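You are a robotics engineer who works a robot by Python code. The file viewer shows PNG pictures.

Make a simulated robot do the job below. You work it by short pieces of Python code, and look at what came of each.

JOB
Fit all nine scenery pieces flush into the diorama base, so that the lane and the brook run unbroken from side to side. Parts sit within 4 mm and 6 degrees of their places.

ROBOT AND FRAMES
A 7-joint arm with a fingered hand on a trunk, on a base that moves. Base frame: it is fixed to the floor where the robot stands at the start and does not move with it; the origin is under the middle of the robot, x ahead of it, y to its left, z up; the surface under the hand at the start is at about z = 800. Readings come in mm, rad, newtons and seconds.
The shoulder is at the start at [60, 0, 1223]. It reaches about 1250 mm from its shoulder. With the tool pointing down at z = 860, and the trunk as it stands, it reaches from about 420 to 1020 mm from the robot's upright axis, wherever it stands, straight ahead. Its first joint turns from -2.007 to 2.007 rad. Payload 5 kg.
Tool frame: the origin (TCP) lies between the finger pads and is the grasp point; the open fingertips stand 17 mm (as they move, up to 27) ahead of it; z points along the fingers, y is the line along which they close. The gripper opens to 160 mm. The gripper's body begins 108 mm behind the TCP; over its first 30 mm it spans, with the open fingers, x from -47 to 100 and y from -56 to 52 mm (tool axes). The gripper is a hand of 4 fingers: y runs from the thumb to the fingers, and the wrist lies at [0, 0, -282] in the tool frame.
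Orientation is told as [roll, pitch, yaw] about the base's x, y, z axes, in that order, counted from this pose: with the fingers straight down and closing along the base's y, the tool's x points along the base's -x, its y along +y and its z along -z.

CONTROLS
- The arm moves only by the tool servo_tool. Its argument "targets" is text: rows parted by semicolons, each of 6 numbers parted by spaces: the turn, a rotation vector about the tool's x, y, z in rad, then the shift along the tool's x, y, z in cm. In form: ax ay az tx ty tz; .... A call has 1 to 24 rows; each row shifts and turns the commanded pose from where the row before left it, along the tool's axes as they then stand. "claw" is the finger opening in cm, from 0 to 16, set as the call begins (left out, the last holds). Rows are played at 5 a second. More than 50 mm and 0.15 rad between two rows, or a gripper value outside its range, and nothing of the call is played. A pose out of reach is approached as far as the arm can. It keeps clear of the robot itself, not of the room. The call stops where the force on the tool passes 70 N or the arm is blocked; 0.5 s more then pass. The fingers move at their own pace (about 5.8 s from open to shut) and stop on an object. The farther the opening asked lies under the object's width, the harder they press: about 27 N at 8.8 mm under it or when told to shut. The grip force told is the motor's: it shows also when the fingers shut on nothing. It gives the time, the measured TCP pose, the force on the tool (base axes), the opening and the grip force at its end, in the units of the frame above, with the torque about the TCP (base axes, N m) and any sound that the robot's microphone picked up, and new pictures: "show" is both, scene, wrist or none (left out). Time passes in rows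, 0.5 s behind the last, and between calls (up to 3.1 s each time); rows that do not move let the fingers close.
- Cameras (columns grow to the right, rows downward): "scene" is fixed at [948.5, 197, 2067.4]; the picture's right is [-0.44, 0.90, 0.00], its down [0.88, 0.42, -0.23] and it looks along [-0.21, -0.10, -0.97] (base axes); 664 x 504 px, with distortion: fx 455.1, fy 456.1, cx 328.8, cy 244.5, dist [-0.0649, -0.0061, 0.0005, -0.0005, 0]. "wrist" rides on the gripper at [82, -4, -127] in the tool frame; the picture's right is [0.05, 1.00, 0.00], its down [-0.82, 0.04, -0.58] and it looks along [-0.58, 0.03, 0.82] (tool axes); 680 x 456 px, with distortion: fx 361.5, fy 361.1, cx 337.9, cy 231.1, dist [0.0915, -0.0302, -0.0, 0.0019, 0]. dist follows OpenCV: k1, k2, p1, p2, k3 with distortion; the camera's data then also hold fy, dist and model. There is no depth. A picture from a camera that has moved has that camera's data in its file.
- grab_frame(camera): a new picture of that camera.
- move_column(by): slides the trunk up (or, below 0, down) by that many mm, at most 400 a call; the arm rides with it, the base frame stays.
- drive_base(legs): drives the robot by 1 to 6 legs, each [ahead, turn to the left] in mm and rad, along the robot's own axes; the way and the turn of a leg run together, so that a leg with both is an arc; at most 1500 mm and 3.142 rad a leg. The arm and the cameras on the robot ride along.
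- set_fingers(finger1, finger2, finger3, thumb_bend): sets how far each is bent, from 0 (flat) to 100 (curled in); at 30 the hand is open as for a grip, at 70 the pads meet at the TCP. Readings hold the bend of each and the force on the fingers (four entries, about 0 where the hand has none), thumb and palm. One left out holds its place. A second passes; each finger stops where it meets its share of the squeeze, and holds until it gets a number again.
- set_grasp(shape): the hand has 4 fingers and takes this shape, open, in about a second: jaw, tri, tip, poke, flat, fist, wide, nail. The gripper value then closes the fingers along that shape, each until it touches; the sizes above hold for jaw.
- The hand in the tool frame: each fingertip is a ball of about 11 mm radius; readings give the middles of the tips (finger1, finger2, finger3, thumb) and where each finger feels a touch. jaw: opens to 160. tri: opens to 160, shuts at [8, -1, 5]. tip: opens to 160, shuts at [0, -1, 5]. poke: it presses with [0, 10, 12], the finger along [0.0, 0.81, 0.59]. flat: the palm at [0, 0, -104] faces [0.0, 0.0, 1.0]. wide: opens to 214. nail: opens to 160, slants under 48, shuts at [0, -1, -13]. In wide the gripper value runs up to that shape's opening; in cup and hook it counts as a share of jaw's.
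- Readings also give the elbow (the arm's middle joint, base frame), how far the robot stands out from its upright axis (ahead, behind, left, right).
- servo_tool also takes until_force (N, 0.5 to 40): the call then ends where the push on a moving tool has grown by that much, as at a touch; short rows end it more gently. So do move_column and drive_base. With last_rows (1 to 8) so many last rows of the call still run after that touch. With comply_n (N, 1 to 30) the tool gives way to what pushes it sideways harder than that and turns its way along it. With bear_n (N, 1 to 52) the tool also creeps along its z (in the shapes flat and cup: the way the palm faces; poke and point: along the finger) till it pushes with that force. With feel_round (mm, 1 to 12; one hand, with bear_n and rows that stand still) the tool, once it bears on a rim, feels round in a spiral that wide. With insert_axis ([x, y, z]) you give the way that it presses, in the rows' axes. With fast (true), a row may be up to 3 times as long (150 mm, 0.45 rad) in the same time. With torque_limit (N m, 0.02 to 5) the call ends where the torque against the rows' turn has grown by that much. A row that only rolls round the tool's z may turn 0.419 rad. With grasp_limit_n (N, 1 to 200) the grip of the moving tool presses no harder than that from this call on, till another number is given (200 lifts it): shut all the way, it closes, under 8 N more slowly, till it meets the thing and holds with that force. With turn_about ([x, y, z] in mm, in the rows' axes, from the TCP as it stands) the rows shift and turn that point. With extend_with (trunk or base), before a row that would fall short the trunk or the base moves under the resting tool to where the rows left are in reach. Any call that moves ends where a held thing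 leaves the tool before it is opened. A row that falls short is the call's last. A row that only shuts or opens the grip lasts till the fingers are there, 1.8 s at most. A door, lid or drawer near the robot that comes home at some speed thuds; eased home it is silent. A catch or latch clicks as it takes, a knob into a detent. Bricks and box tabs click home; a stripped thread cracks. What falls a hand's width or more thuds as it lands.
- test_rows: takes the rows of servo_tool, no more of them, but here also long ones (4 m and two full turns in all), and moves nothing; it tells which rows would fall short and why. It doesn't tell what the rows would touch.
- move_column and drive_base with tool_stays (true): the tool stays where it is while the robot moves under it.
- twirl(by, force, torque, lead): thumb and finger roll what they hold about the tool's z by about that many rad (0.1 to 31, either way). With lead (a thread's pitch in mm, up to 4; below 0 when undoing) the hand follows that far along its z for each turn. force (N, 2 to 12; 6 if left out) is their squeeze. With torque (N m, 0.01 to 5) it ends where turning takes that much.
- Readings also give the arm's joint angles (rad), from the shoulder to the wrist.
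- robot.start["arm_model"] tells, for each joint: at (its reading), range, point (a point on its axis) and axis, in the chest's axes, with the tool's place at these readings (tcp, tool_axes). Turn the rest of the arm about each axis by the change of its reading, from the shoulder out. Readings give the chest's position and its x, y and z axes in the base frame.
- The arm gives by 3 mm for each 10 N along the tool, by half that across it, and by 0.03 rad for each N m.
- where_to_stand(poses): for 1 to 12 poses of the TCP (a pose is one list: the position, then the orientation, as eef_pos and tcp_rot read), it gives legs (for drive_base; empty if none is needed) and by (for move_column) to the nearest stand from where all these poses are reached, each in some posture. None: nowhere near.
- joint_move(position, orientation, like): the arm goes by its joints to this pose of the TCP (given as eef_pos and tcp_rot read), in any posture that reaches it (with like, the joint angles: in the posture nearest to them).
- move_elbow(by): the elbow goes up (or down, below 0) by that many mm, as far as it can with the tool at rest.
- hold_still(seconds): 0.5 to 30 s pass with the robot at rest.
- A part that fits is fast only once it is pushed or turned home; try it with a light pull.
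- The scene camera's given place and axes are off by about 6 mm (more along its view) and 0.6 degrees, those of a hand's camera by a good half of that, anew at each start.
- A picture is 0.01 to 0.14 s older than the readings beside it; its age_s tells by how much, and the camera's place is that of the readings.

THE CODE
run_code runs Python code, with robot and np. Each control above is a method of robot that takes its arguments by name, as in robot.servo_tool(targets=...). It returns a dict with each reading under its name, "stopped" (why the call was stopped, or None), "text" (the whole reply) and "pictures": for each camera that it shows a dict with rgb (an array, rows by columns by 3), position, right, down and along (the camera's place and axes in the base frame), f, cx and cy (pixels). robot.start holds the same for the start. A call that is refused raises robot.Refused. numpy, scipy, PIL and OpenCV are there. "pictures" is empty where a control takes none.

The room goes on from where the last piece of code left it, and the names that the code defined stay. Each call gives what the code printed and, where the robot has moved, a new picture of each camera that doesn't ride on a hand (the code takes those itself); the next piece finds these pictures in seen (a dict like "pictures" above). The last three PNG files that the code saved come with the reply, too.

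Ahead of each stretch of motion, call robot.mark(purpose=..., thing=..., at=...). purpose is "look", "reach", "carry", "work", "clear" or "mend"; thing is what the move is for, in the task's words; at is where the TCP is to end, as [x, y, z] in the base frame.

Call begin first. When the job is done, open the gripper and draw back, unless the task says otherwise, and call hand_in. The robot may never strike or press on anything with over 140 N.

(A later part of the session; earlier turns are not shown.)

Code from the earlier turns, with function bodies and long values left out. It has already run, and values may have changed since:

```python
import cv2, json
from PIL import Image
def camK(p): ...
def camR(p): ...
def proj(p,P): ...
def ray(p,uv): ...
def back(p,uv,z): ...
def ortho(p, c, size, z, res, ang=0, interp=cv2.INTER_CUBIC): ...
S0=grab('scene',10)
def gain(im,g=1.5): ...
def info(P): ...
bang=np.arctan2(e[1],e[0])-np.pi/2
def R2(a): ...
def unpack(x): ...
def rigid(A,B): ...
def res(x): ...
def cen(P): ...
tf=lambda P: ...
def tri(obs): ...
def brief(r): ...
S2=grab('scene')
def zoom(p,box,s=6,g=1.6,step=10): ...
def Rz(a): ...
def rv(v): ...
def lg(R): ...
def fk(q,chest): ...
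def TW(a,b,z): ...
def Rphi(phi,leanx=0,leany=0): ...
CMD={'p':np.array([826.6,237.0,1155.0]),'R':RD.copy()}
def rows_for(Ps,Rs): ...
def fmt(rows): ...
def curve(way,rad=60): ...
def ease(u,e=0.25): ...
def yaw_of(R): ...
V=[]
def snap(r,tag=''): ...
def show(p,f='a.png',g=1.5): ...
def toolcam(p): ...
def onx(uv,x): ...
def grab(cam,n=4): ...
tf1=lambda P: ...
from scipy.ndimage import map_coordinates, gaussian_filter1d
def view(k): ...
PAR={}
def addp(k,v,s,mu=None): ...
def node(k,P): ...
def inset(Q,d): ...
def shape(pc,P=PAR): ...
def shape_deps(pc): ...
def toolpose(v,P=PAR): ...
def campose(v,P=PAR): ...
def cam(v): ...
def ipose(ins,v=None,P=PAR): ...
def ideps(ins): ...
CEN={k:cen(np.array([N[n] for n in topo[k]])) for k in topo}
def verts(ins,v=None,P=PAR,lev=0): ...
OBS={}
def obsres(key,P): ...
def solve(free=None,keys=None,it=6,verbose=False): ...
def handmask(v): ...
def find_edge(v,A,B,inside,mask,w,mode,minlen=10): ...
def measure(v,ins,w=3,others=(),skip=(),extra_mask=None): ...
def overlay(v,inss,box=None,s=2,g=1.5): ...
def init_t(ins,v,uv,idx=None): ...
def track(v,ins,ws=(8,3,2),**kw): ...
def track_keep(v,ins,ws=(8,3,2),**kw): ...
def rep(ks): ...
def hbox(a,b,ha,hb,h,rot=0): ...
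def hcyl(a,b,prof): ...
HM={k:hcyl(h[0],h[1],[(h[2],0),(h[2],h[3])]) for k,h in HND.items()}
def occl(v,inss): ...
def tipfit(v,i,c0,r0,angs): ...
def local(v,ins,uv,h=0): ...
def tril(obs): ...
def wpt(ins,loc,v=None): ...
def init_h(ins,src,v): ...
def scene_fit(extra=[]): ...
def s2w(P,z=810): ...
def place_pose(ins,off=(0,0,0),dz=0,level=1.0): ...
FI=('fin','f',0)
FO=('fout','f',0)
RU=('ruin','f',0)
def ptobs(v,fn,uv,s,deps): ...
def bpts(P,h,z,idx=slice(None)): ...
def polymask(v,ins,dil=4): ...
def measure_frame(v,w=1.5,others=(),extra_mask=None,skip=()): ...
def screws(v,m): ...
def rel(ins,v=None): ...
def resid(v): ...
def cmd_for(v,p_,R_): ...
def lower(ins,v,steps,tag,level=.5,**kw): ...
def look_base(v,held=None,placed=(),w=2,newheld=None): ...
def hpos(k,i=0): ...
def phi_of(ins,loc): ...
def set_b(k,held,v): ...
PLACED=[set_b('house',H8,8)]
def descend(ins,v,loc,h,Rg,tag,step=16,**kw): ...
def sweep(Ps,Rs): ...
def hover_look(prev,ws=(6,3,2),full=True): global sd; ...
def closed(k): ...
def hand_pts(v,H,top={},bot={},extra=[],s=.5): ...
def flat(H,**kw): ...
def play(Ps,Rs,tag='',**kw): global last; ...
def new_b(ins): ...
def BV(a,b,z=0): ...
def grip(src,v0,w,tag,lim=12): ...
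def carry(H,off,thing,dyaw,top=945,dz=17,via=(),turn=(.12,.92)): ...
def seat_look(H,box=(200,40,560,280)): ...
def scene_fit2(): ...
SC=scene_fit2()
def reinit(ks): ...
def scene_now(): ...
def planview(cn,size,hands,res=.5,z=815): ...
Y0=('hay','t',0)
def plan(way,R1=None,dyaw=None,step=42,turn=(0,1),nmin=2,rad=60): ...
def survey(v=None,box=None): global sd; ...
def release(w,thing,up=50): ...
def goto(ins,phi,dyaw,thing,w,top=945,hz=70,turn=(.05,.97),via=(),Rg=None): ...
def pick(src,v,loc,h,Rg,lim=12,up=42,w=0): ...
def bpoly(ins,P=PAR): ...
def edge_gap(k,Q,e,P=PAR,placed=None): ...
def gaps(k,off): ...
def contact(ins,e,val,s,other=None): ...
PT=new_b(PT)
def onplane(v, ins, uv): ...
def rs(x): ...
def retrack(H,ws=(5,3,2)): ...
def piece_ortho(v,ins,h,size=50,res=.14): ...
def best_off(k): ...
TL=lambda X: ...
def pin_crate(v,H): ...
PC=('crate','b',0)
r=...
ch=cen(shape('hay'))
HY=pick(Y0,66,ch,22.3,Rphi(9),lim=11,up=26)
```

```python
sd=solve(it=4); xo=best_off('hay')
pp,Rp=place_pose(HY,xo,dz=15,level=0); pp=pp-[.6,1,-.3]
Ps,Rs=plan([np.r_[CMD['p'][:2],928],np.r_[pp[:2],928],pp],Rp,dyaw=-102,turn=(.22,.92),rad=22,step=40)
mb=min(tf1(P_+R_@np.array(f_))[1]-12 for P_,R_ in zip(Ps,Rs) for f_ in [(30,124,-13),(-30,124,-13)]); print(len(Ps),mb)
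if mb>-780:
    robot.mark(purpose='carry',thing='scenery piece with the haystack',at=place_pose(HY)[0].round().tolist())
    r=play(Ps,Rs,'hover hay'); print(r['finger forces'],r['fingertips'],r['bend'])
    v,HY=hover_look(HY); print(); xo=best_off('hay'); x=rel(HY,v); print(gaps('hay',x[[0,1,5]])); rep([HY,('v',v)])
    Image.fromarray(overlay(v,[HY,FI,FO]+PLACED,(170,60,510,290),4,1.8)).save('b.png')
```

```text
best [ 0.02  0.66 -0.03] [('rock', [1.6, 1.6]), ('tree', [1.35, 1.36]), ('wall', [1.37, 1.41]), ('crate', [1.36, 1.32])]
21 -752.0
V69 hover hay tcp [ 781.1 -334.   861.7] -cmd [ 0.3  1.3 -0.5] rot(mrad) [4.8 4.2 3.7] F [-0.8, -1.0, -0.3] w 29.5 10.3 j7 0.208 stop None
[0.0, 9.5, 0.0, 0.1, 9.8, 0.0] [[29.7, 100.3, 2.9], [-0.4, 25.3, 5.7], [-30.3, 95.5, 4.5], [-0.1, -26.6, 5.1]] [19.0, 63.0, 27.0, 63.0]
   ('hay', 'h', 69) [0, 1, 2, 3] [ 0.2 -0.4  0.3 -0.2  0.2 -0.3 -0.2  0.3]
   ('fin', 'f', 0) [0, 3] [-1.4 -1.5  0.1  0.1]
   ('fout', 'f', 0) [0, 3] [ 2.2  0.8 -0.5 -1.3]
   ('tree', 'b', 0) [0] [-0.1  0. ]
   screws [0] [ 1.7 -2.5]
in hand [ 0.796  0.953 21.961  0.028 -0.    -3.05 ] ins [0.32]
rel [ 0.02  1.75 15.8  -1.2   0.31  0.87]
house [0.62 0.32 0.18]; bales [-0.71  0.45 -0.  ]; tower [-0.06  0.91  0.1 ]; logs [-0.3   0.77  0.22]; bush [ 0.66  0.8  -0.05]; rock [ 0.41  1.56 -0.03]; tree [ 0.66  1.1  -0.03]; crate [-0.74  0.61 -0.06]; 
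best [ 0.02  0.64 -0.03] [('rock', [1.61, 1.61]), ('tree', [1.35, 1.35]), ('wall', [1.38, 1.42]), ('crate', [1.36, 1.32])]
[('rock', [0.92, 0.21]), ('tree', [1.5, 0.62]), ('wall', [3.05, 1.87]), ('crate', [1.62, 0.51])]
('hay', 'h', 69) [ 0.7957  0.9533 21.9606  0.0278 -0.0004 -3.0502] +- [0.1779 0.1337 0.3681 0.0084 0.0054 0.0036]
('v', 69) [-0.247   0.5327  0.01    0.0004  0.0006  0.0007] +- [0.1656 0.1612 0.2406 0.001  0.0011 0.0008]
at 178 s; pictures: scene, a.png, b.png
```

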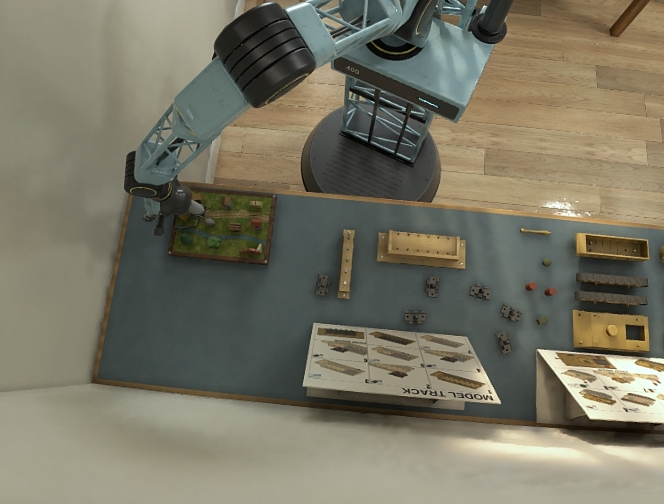

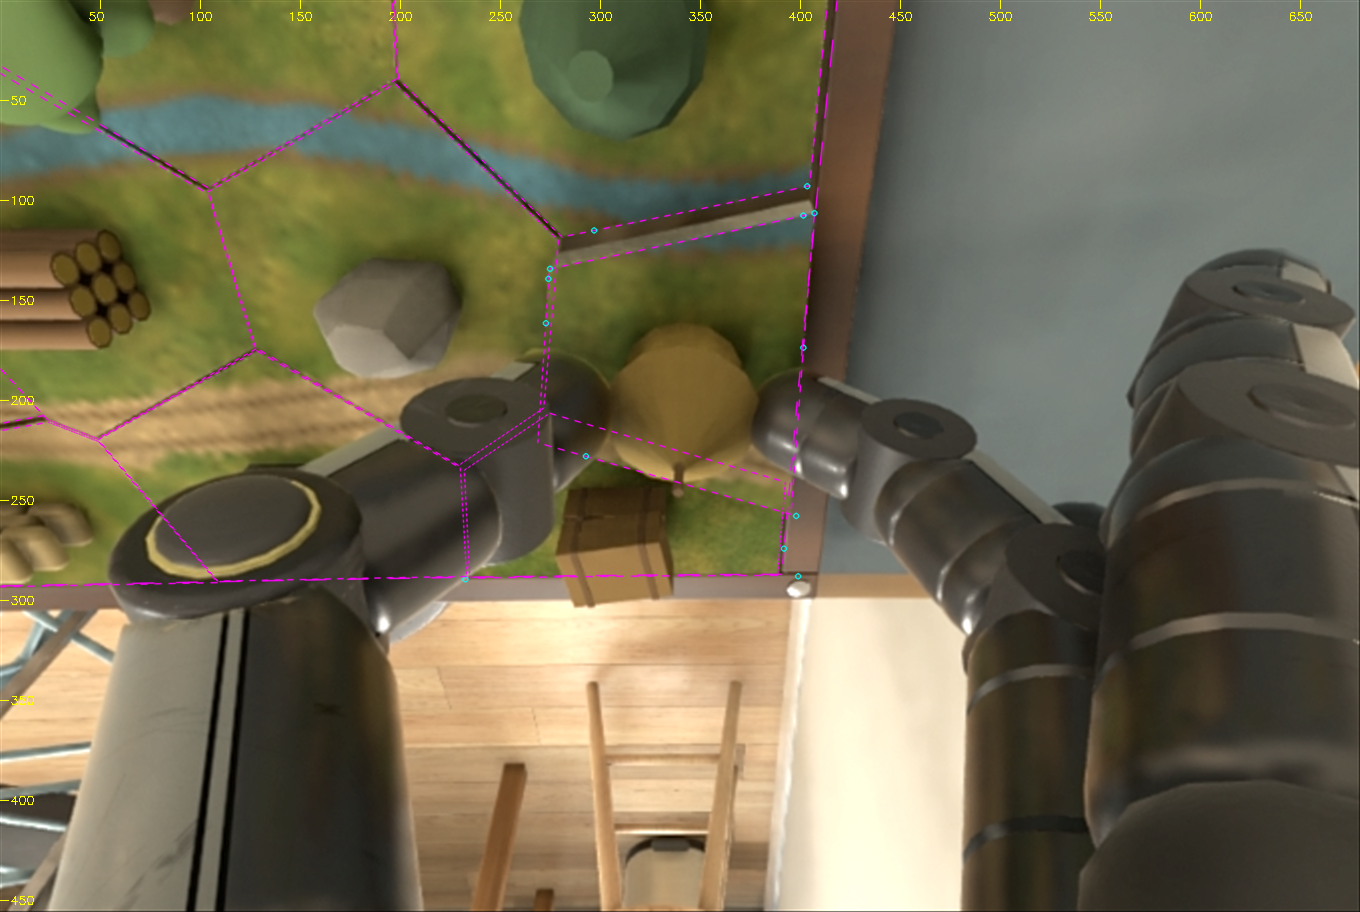

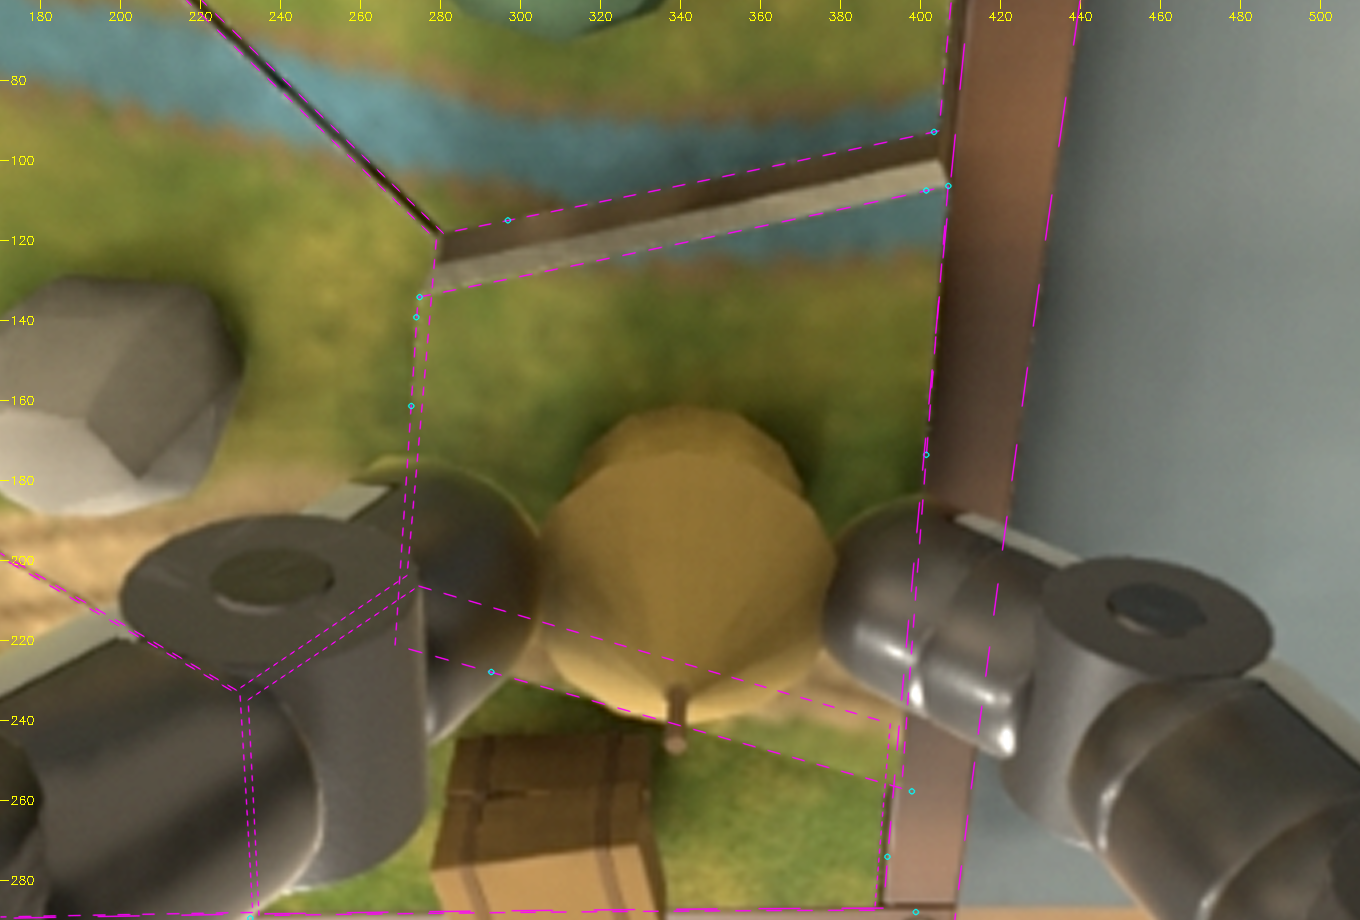

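```python
HYg=('hay','h','g67'); OBS[(v,HYg)]=OBS.pop((v,HY)); sd=solve(it=4); print(PAR[HYg].round(3),rel(HYg,v).round(2))
r=lower(HYg,v,[(xo[0],xo[1]-.15,xo[2],12.9),(xo[0],xo[1]-.15,xo[2],10.9)],'hay near',level=.5,until_force=3)
v,HY=hover_look(HYg,(2,2)); OBS[(v,HYg)]=OBS.pop((v,HY)); sd=solve(it=4); print(); resid(v); x=rel(HYg,v); print(x.round(2),gaps('hay',x[[0,1,5]]))
Image.fromarray(overlay(v,[HYg,FI,FO]+PLACED,(170,60,510,290),4,1.8)).save('a.png')
```

```text
[ 0.667  0.952 22.501  0.016 -0.007 -3.056] [-0.11  1.76 15.26 -0.49  0.61  0.54]
V70 hay near tcp [ 782.3 -334.8  858.3] -cmd [1.1 1.6 0.4] rot(mrad) [ 3.5 -2.2  2.3] F [-0.2, -0.4, -0.1] w 29.5 11.2 j7 0.202 stop None
   ('hay', 'h', 70) [0, 1, 2, 3] [-0.  -0.3  0.5 -0.3 -0.3  0.2 -0.3  0.4]
   ('fin', 'f', 0) [0, 3] [-1.4 -1.7  0.1 -0. ]
   ('fout', 'f', 0) [0, 3] [ 3.1  0.5 -0.4 -1.5]
   screws [0] [ 1.2 -2.6]
in hand [ 0.916  0.845 21.676  0.031  0.005 -3.05 ] ins [0.32]
rel [ 1.49  0.56 12.38 -1.56 -0.71  0.21]
house [0.62 0.32 0.18]; bales [-0.71  0.46 -0.  ]; tower [-0.06  0.91  0.1 ]; logs [-0.3   0.78  0.22]; bush [ 0.66  0.8  -0.05]; rock [ 0.41  1.56 -0.03]; tree [ 0.67  1.1  -0.03]; crate [-0.74  0.61 -0.06]; 
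   ('fin', 'f', 0) [0, 3] [-1.4 -1.7  0.1 -0. ]
   ('fout', 'f', 0) [0, 3] [ 3.1  0.5 -0.4 -1.5]
   ('hay', 'h', 'g67') [0, 1, 2, 3] [-1.6 -1.4  1.   0.2 -0.3 -0.3 -0.8  0.2]
   screws [0] [ 1.2 -2.6]
[ 1.32  0.51 11.85 -1.05 -0.32  0.01] [('rock', [1.5, 1.47]), ('tree', [0.12, 0.07]), ('wall', [1.28, 1.26]), ('crate', [2.65, 2.57])]
at 178 s; pictures: scene, a.png
```

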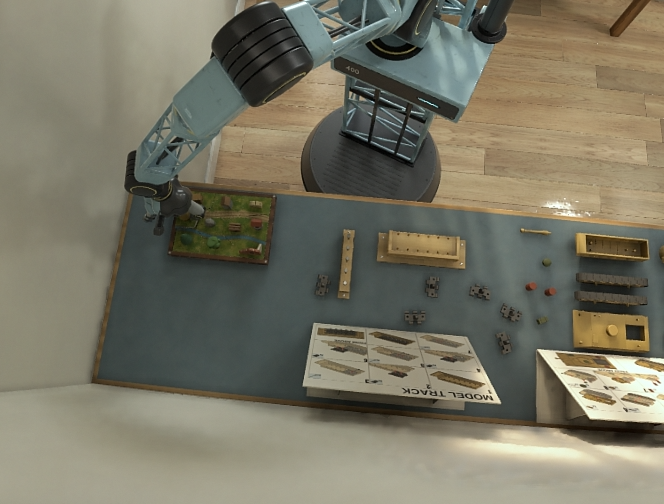

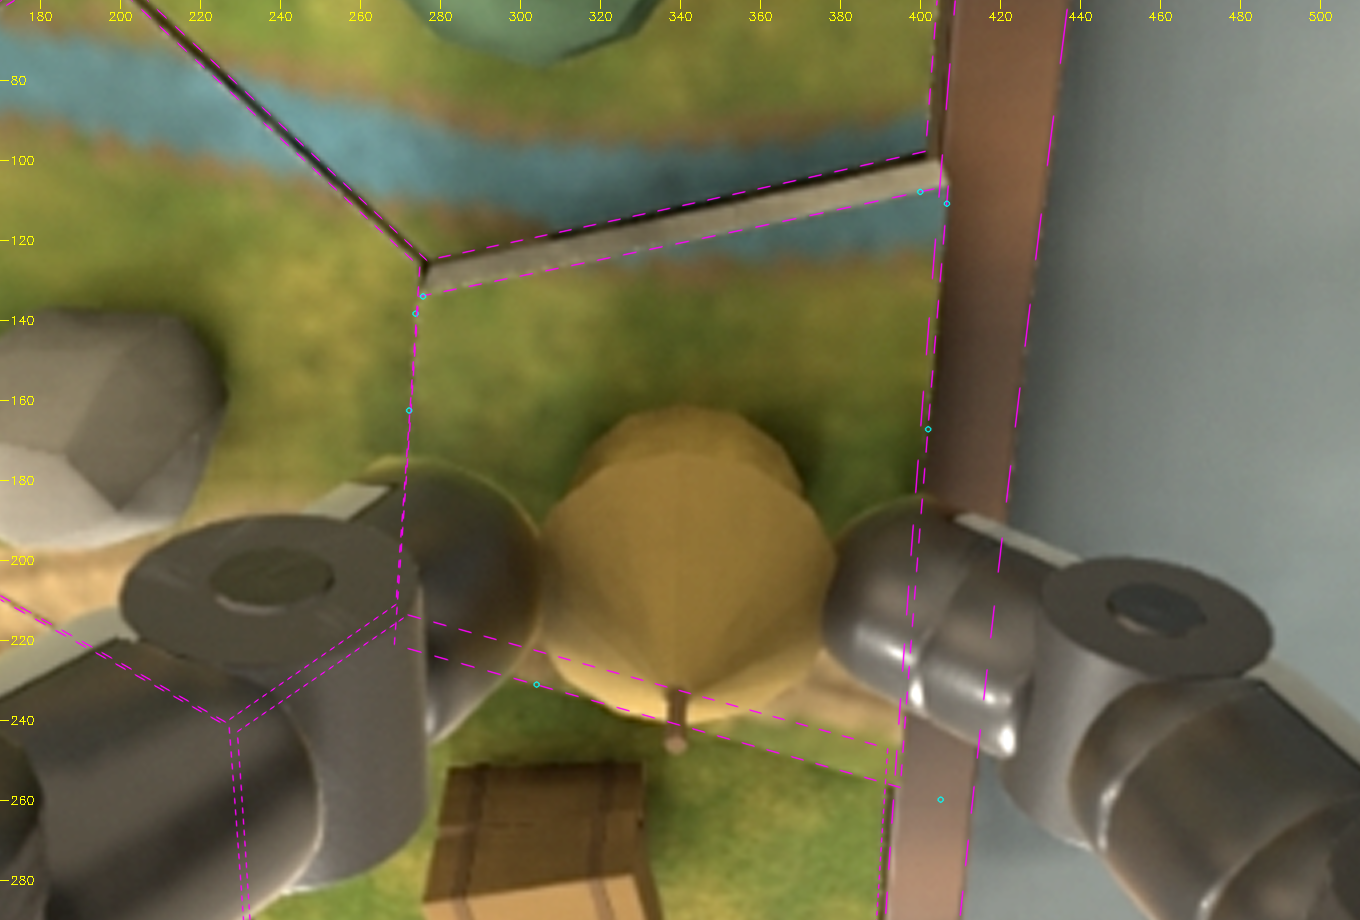

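```python
p0=CMD['p'].copy()
r=play([p0+BV(a,b_,z) for a,b_,z in [(-1.0,.05,-1.0),(-1.15,.05,-2.3),(-1.15,.05,-4.2),(-1.15,.05,-7),(-1.15,.05,-9.8),(-1.15,.05,-11.6),(-1.15,.05,-13.0)]],[CMD['R']]*7,'hay down',until_force=3.5); print(r['finger forces'])
v,G=seat_look(HYg,(150,40,510,290))
```

```text
V71 hay down tcp [ 781.7 -334.5  846.1] -cmd [1.6 2.3 1.2] rot(mrad) [ 2.2 -1.2  0.7] F [0.0, 1.2, 1.4] w 29.0 11.0 j7 0.195 stop None
[0.1, 8.8, 0.0, 0.0, 10.2, 0.1]
rel [1.62 0.29 0.87 0.4  1.55 0.17] in hand [ 1.979  1.145 21.429 -0.001 -0.035 -3.049]
at 180 s; pictures: scene, a.png
```

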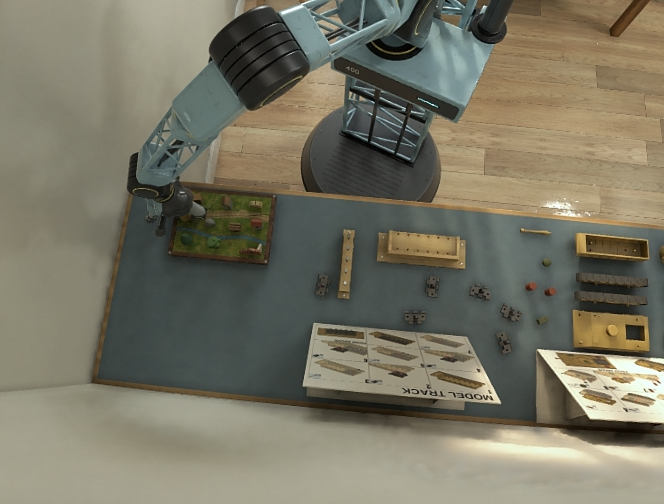

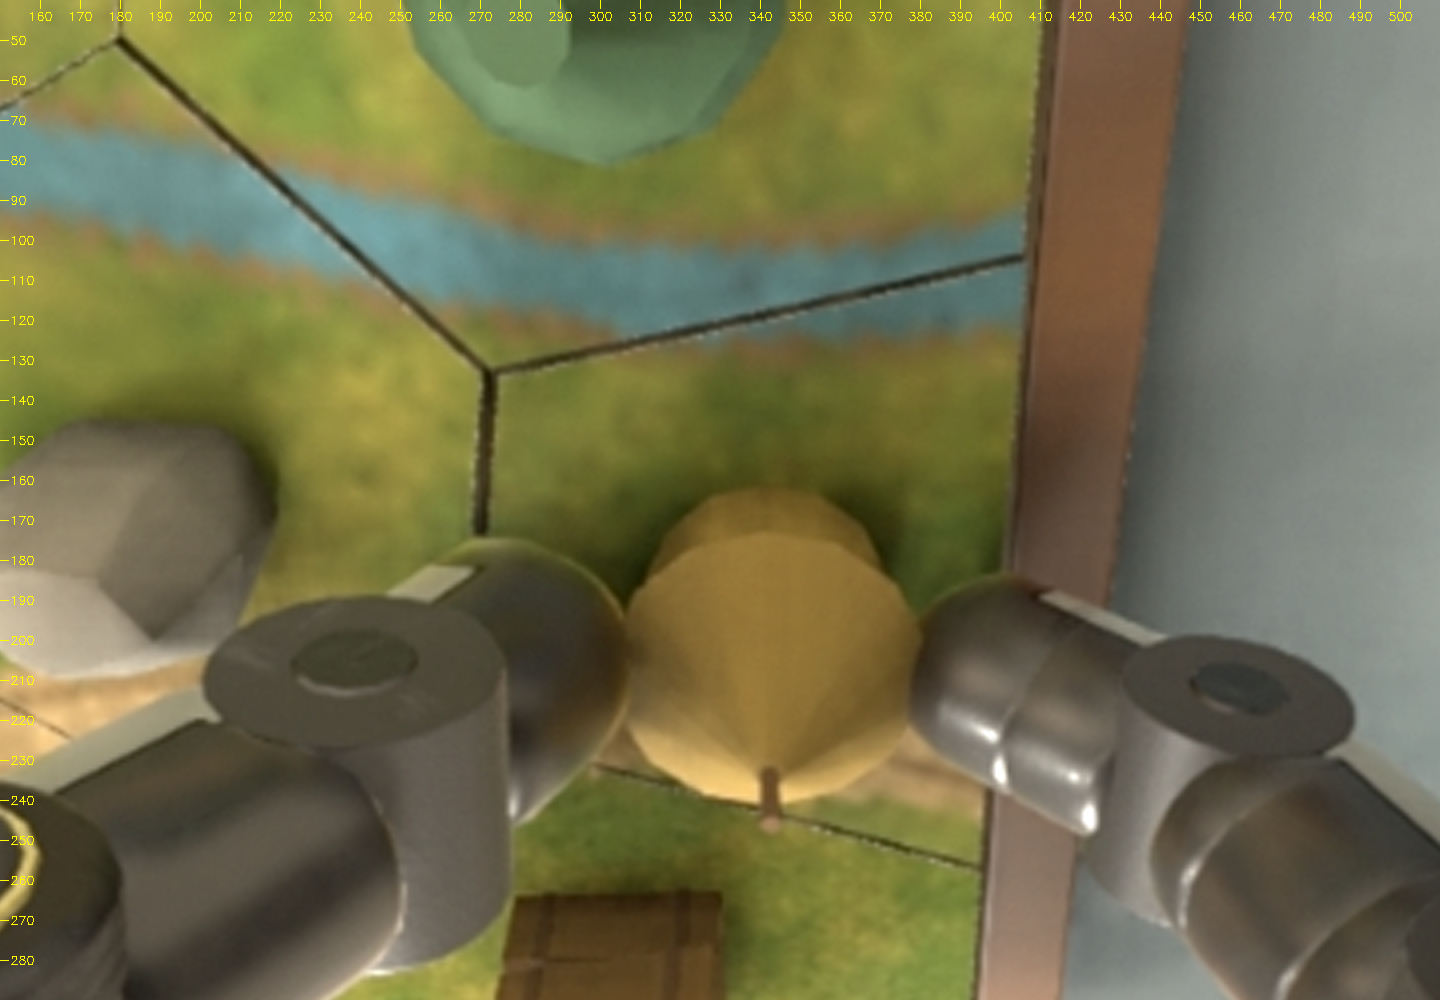

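```python
PY=('hay','b',0); addp(PY,[.3,.4,0],np.array([5,5,.04])); PLACED.append(PY)
r=release(4.4,'scenery piece with the haystack',up=60)
end=TW(665,-525,1010); robot.mark(purpose='clear',thing='diorama base',at=end.round().tolist())
Ps,Rs=plan([CMD['p']+[0,0,45],end],step=34,rad=25); r=play(Ps,Rs,'clear',claw=10)
show(V[-1],'a.png',1.5)
sn=scene_now(); s0=dict(SC,rgb=S2['rgb'])
Image.fromarray(np.vstack([gain(ortho(s,TW(790,-80,0),(1480,620),812,1.05,bang),1.3) for s in (dict(SC,rgb=S0['rgb']),sn)])).save('c.png')
```

```text
V72 release tcp [ 780.4 -334.9  905.2] -cmd [0.3 1.9 0.4] rot(mrad) [ 1.6 -4.3  1.3] F [0.7, -0.3, 0.1] w 43.3 0.1 j7 0.237 stop None
[0.1, 0.0, 0.1, 0.0, 0.0, 0.0] [1.0, 59.0, 2.0, 59.0]
V73 clear tcp [ 809.2 -256.  1010. ] -cmd [ 1.5 -0.   0. ] rot(mrad) [-0.  -3.7  1.6] F [0.8, 0.0, 0.1] w 96.9 0.0 j7 0.428 stop None
at 184 s; pictures: scene, b.png, a.png, c.png
```

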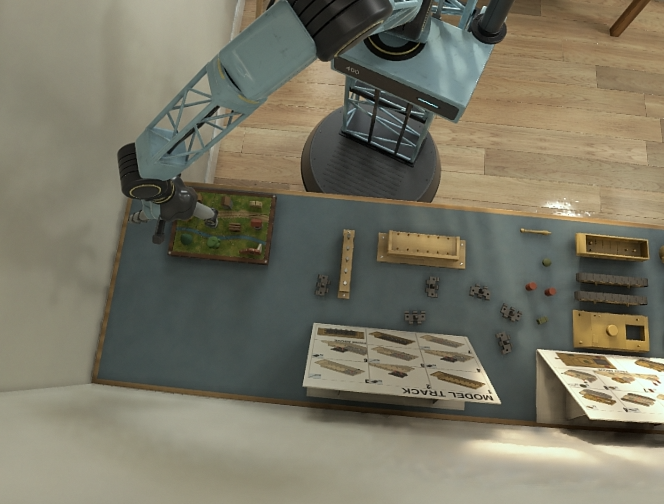

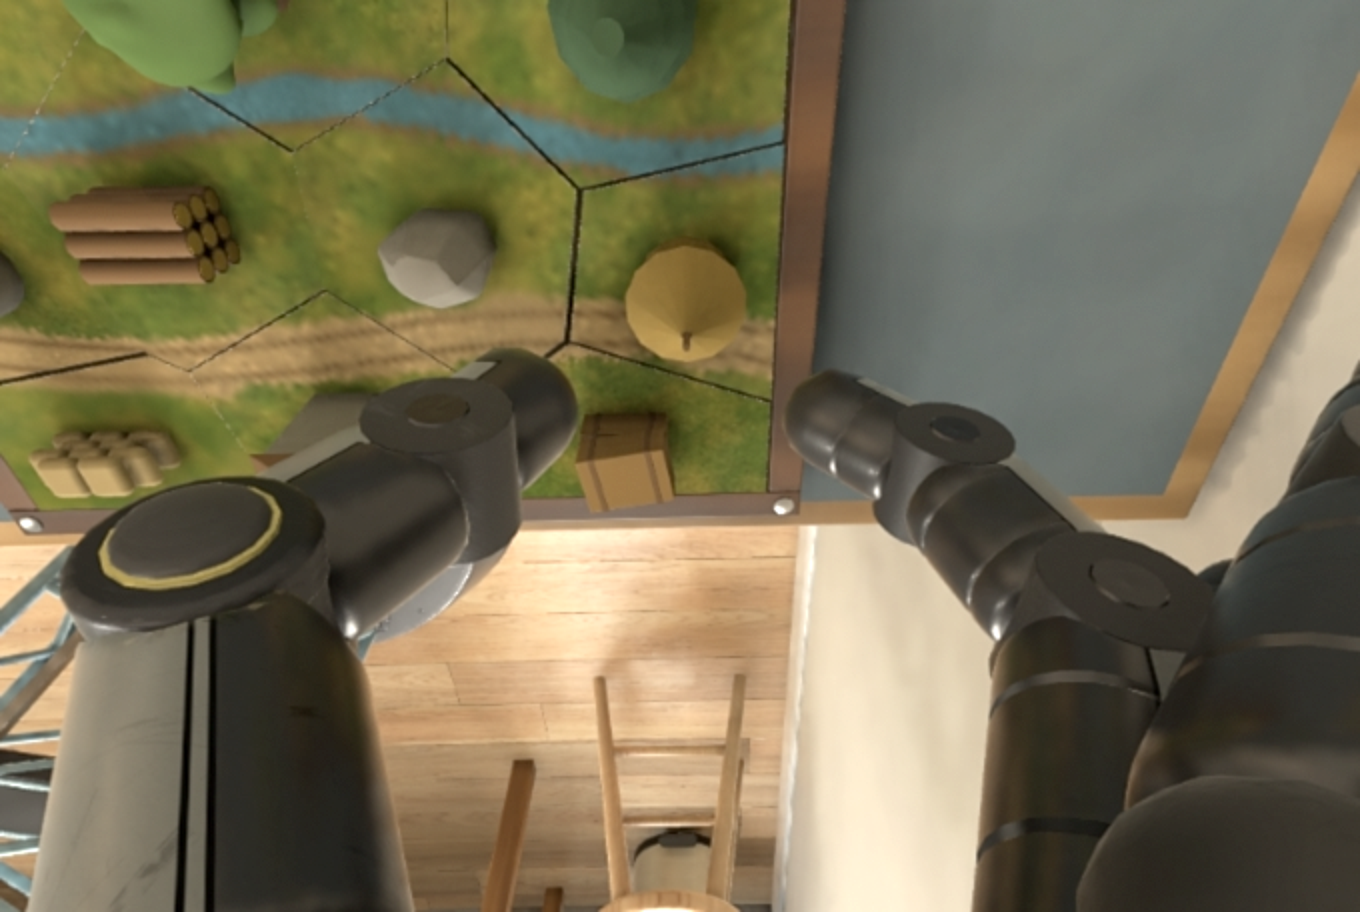

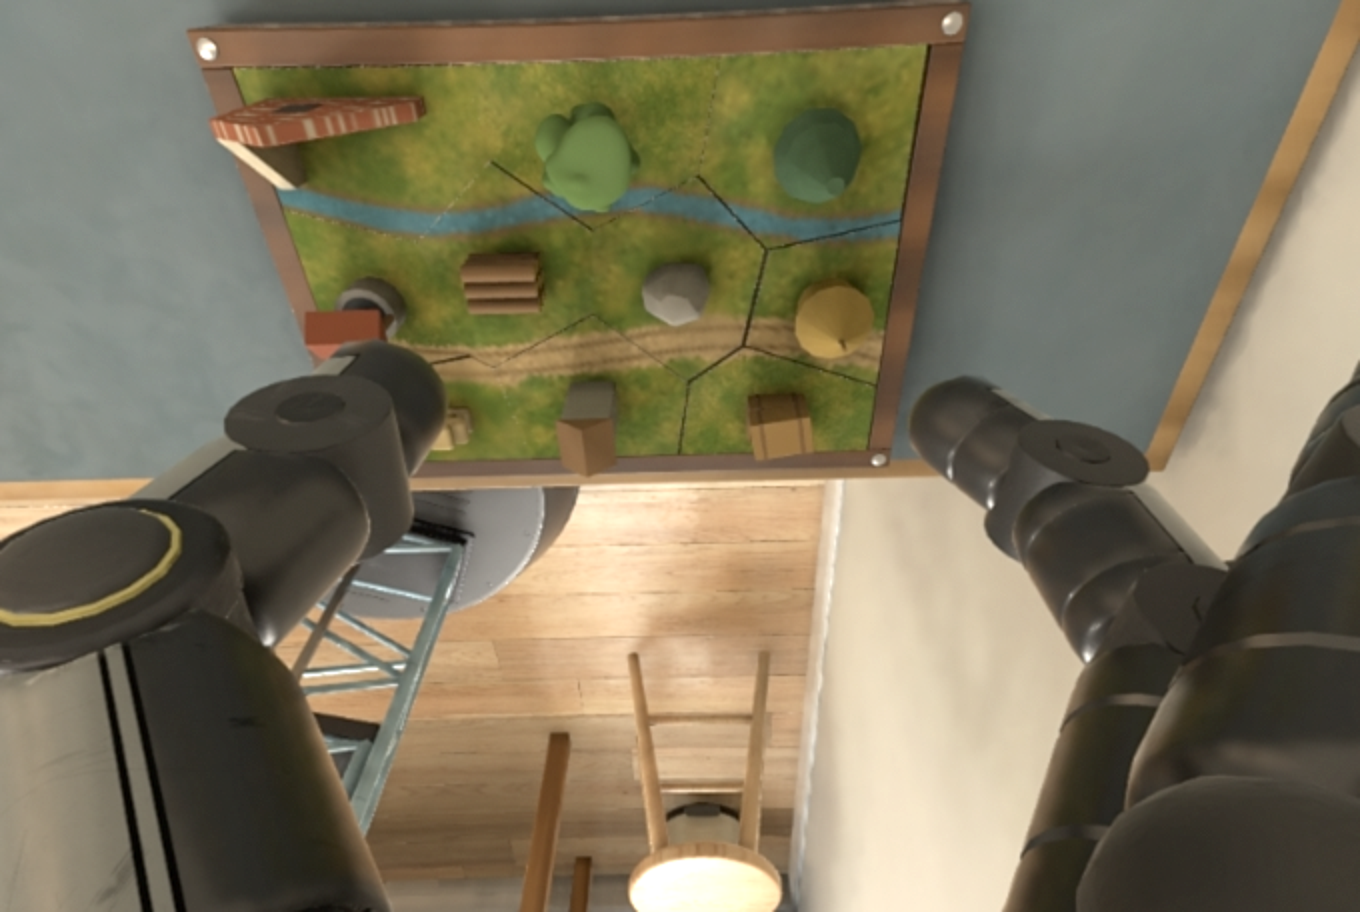

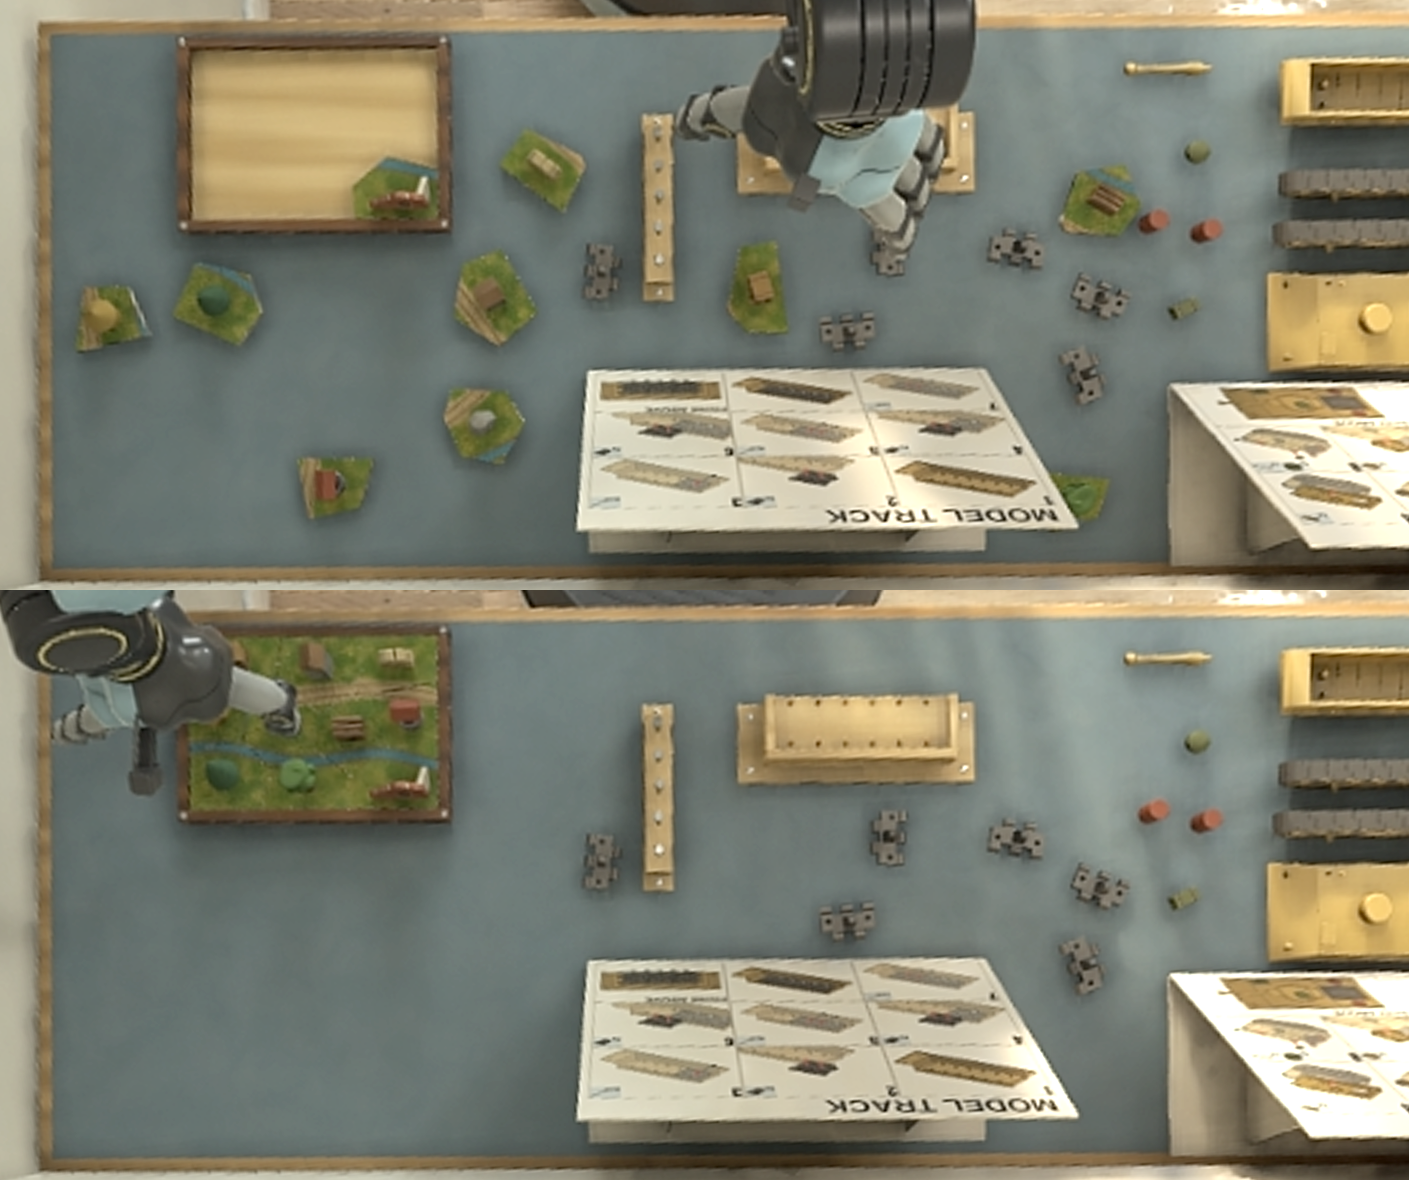

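```python
for v in (72,73): look_base(v,None,PLACED); OBS[(v,FI)]=[]
sd=solve(it=4)
from matplotlib.path import Path
def hp(im):
    g=im.astype(np.float32).mean(2); return cv2.GaussianBlur(g,(0,0),1.0)
def height(ins,va,vb):
    S=inset(shape(ins[0]),3); g=np.stack(np.meshgrid(np.arange(S[:,0].min(),S[:,0].max(),.5),np.arange(S[:,1].min(),S[:,1].max(),.5),indexing='ij'),-1)
    t,R=ipose(ins); X=np.concatenate([g,g[...,:1]*0],-1)@R.T+t; ok=np.array([cv2.pointPolygonTest(S.astype(np.float32),(float(a),float(b)),False)>0 for a,b in g.reshape(-1,2)]).reshape(g.shape[:2])
    for v in (va,vb):
        uv=proj(cam(v),X); m=cv2.dilate(occl(v,PLACED+[RU]),np.ones((9,9),np.uint8)); ok&=map_coordinates(m,[uv[...,1],uv[...,0]],order=0,cval=1)==0
    if ok.sum()<800: return None
    zs=np.arange(-4,9,.25); sc=[]; w=ok.astype(np.float32)
    for z in zs:
        I=[]
        for v in (va,vb):
            uv=proj(cam(v),X+[0,0,z]); a=map_coordinates(hp(V[v]['rgb']),[uv[...,1],uv[...,0]],order=1,mode='nearest').astype(np.float32)
            I.append((a-cv2.GaussianBlur(a*w,(0,0),8)/(cv2.GaussianBlur(w,(0,0),8)+1e-6))[ok])
        sc.append(np.corrcoef(*I)[0,1])
    return float(zs[int(np.argmax(sc))]),round(float(max(sc)),2)
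for ins in PLACED+[RU]: print(ins[0],height(ins,72,73),height(ins,51,73) if ins[0] in('house','bales','ruin','tower','bush') else '',rel(ins)[[0,1,5]].round(1) if ins!=RU else '')
```

```text
Traceback (most recent call last):
  File "code81", line 4, in <module>
    from matplotlib.path import Path
ModuleNotFoundError: No module named 'matplotlib'
at 184 s; pictures: none, as the robot has not moved
```

```python
def hp(im):
    g=im.astype(np.float32).mean(2); return cv2.GaussianBlur(g,(0,0),1.0)
def height(ins,va,vb):
    S=inset(shape(ins[0]),3); g=np.stack(np.meshgrid(np.arange(S[:,0].min(),S[:,0].max(),.5),np.arange(S[:,1].min(),S[:,1].max(),.5),indexing='ij'),-1)
    t,R=ipose(ins); X=np.concatenate([g,g[...,:1]*0],-1)@R.T+t; ok=np.array([cv2.pointPolygonTest(S.astype(np.float32),(float(a),float(b)),False)>0 for a,b in g.reshape(-1,2)]).reshape(g.shape[:2])
    for v in (va,vb):
        uv=proj(cam(v),X); m=cv2.dilate(occl(v,PLACED+[RU]),np.ones((9,9),np.uint8)); ok&=map_coordinates(m,[uv[...,1],uv[...,0]],order=0,cval=1)==0
    if ok.sum()<800: return None
    zs=np.arange(-4,9,.25); sc=[]; w=ok.astype(np.float32)
    for z in zs:
        I=[]
        for v in (va,vb):
            uv=proj(cam(v),X+[0,0,z]); a=map_coordinates(hp(V[v]['rgb']),[uv[...,1],uv[...,0]],order=1,mode='nearest').astype(np.float32)
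            I.append((a-cv2.GaussianBlur(a*w,(0,0),8)/(cv2.GaussianBlur(w,(0,0),8)+1e-6))[ok])
        sc.append(np.corrcoef(*I)[0,1])
    return float(zs[int(np.argmax(sc))]),round(float(max(sc)),2)
for ins in PLACED+[RU]: print(ins[0],height(ins,72,73),height(ins,34,73) if ins[0] in('house','bales','ruin','tower') else '',rel(ins)[[0,1,5]].round(1) if ins!=RU else '')
Image.fromarray(overlay(73,PLACED+[RU],(85,0,495,245),3,1.6)).save('a.png')
```

```text
house None (-0.5, 0.94) [0.6 0.3 0.2]
bales (0.5, 0.98) (-0.75, 0.97) [-0.7  0.5 -0. ]
tower (-0.5, 0.96) (0.0, 0.94) [-0.1  0.9  0.1]
logs (-0.5, 0.96)  [-0.3  0.8  0.2]
bush (-0.75, 0.92)  [ 0.7  0.8 -0.1]
rock (-0.25, 0.94)  [ 0.4  1.6 -0. ]
tree (-0.5, 0.94)  [ 0.7  1.1 -0. ]
crate (1.0, 0.95)  [-0.7  0.6 -0.1]
hay (0.25, 0.93)  [0.3 0.4 0. ]
ruin (-0.75, 0.93) (-0.25, 0.96)
at 184 s; pictures: a.png
```

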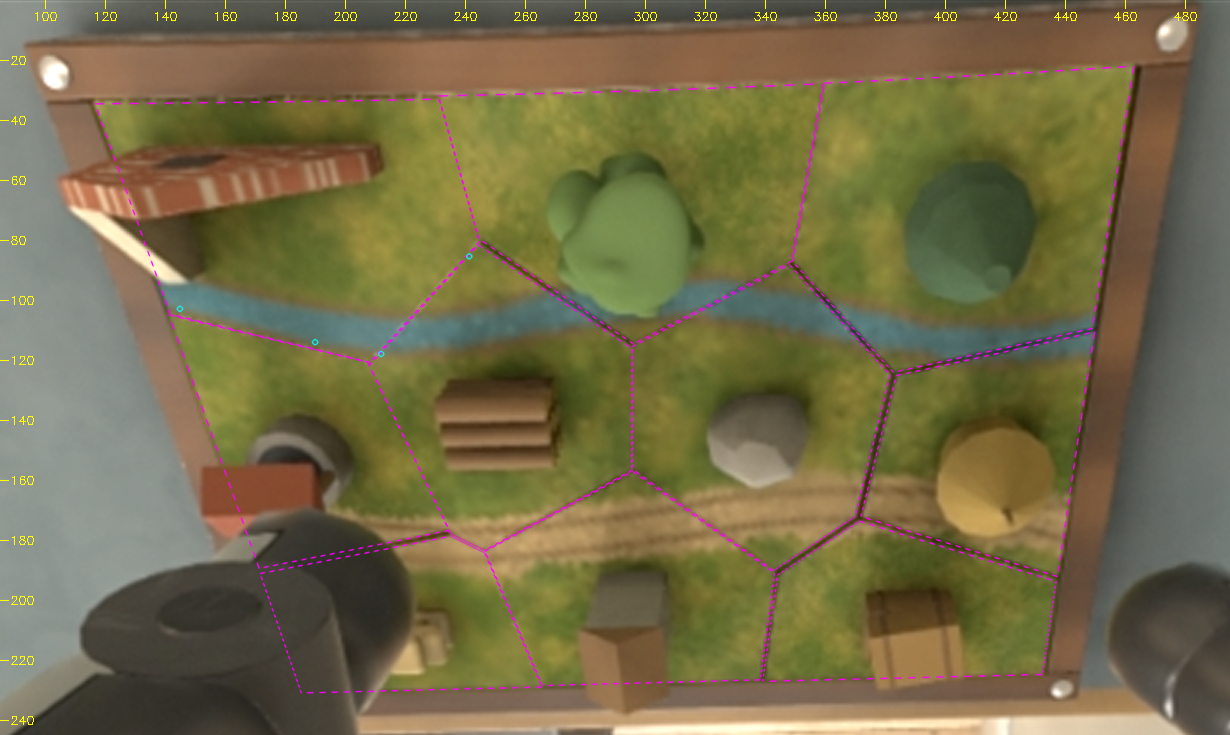

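Request:
hand_in()

```text
Handed in.
```

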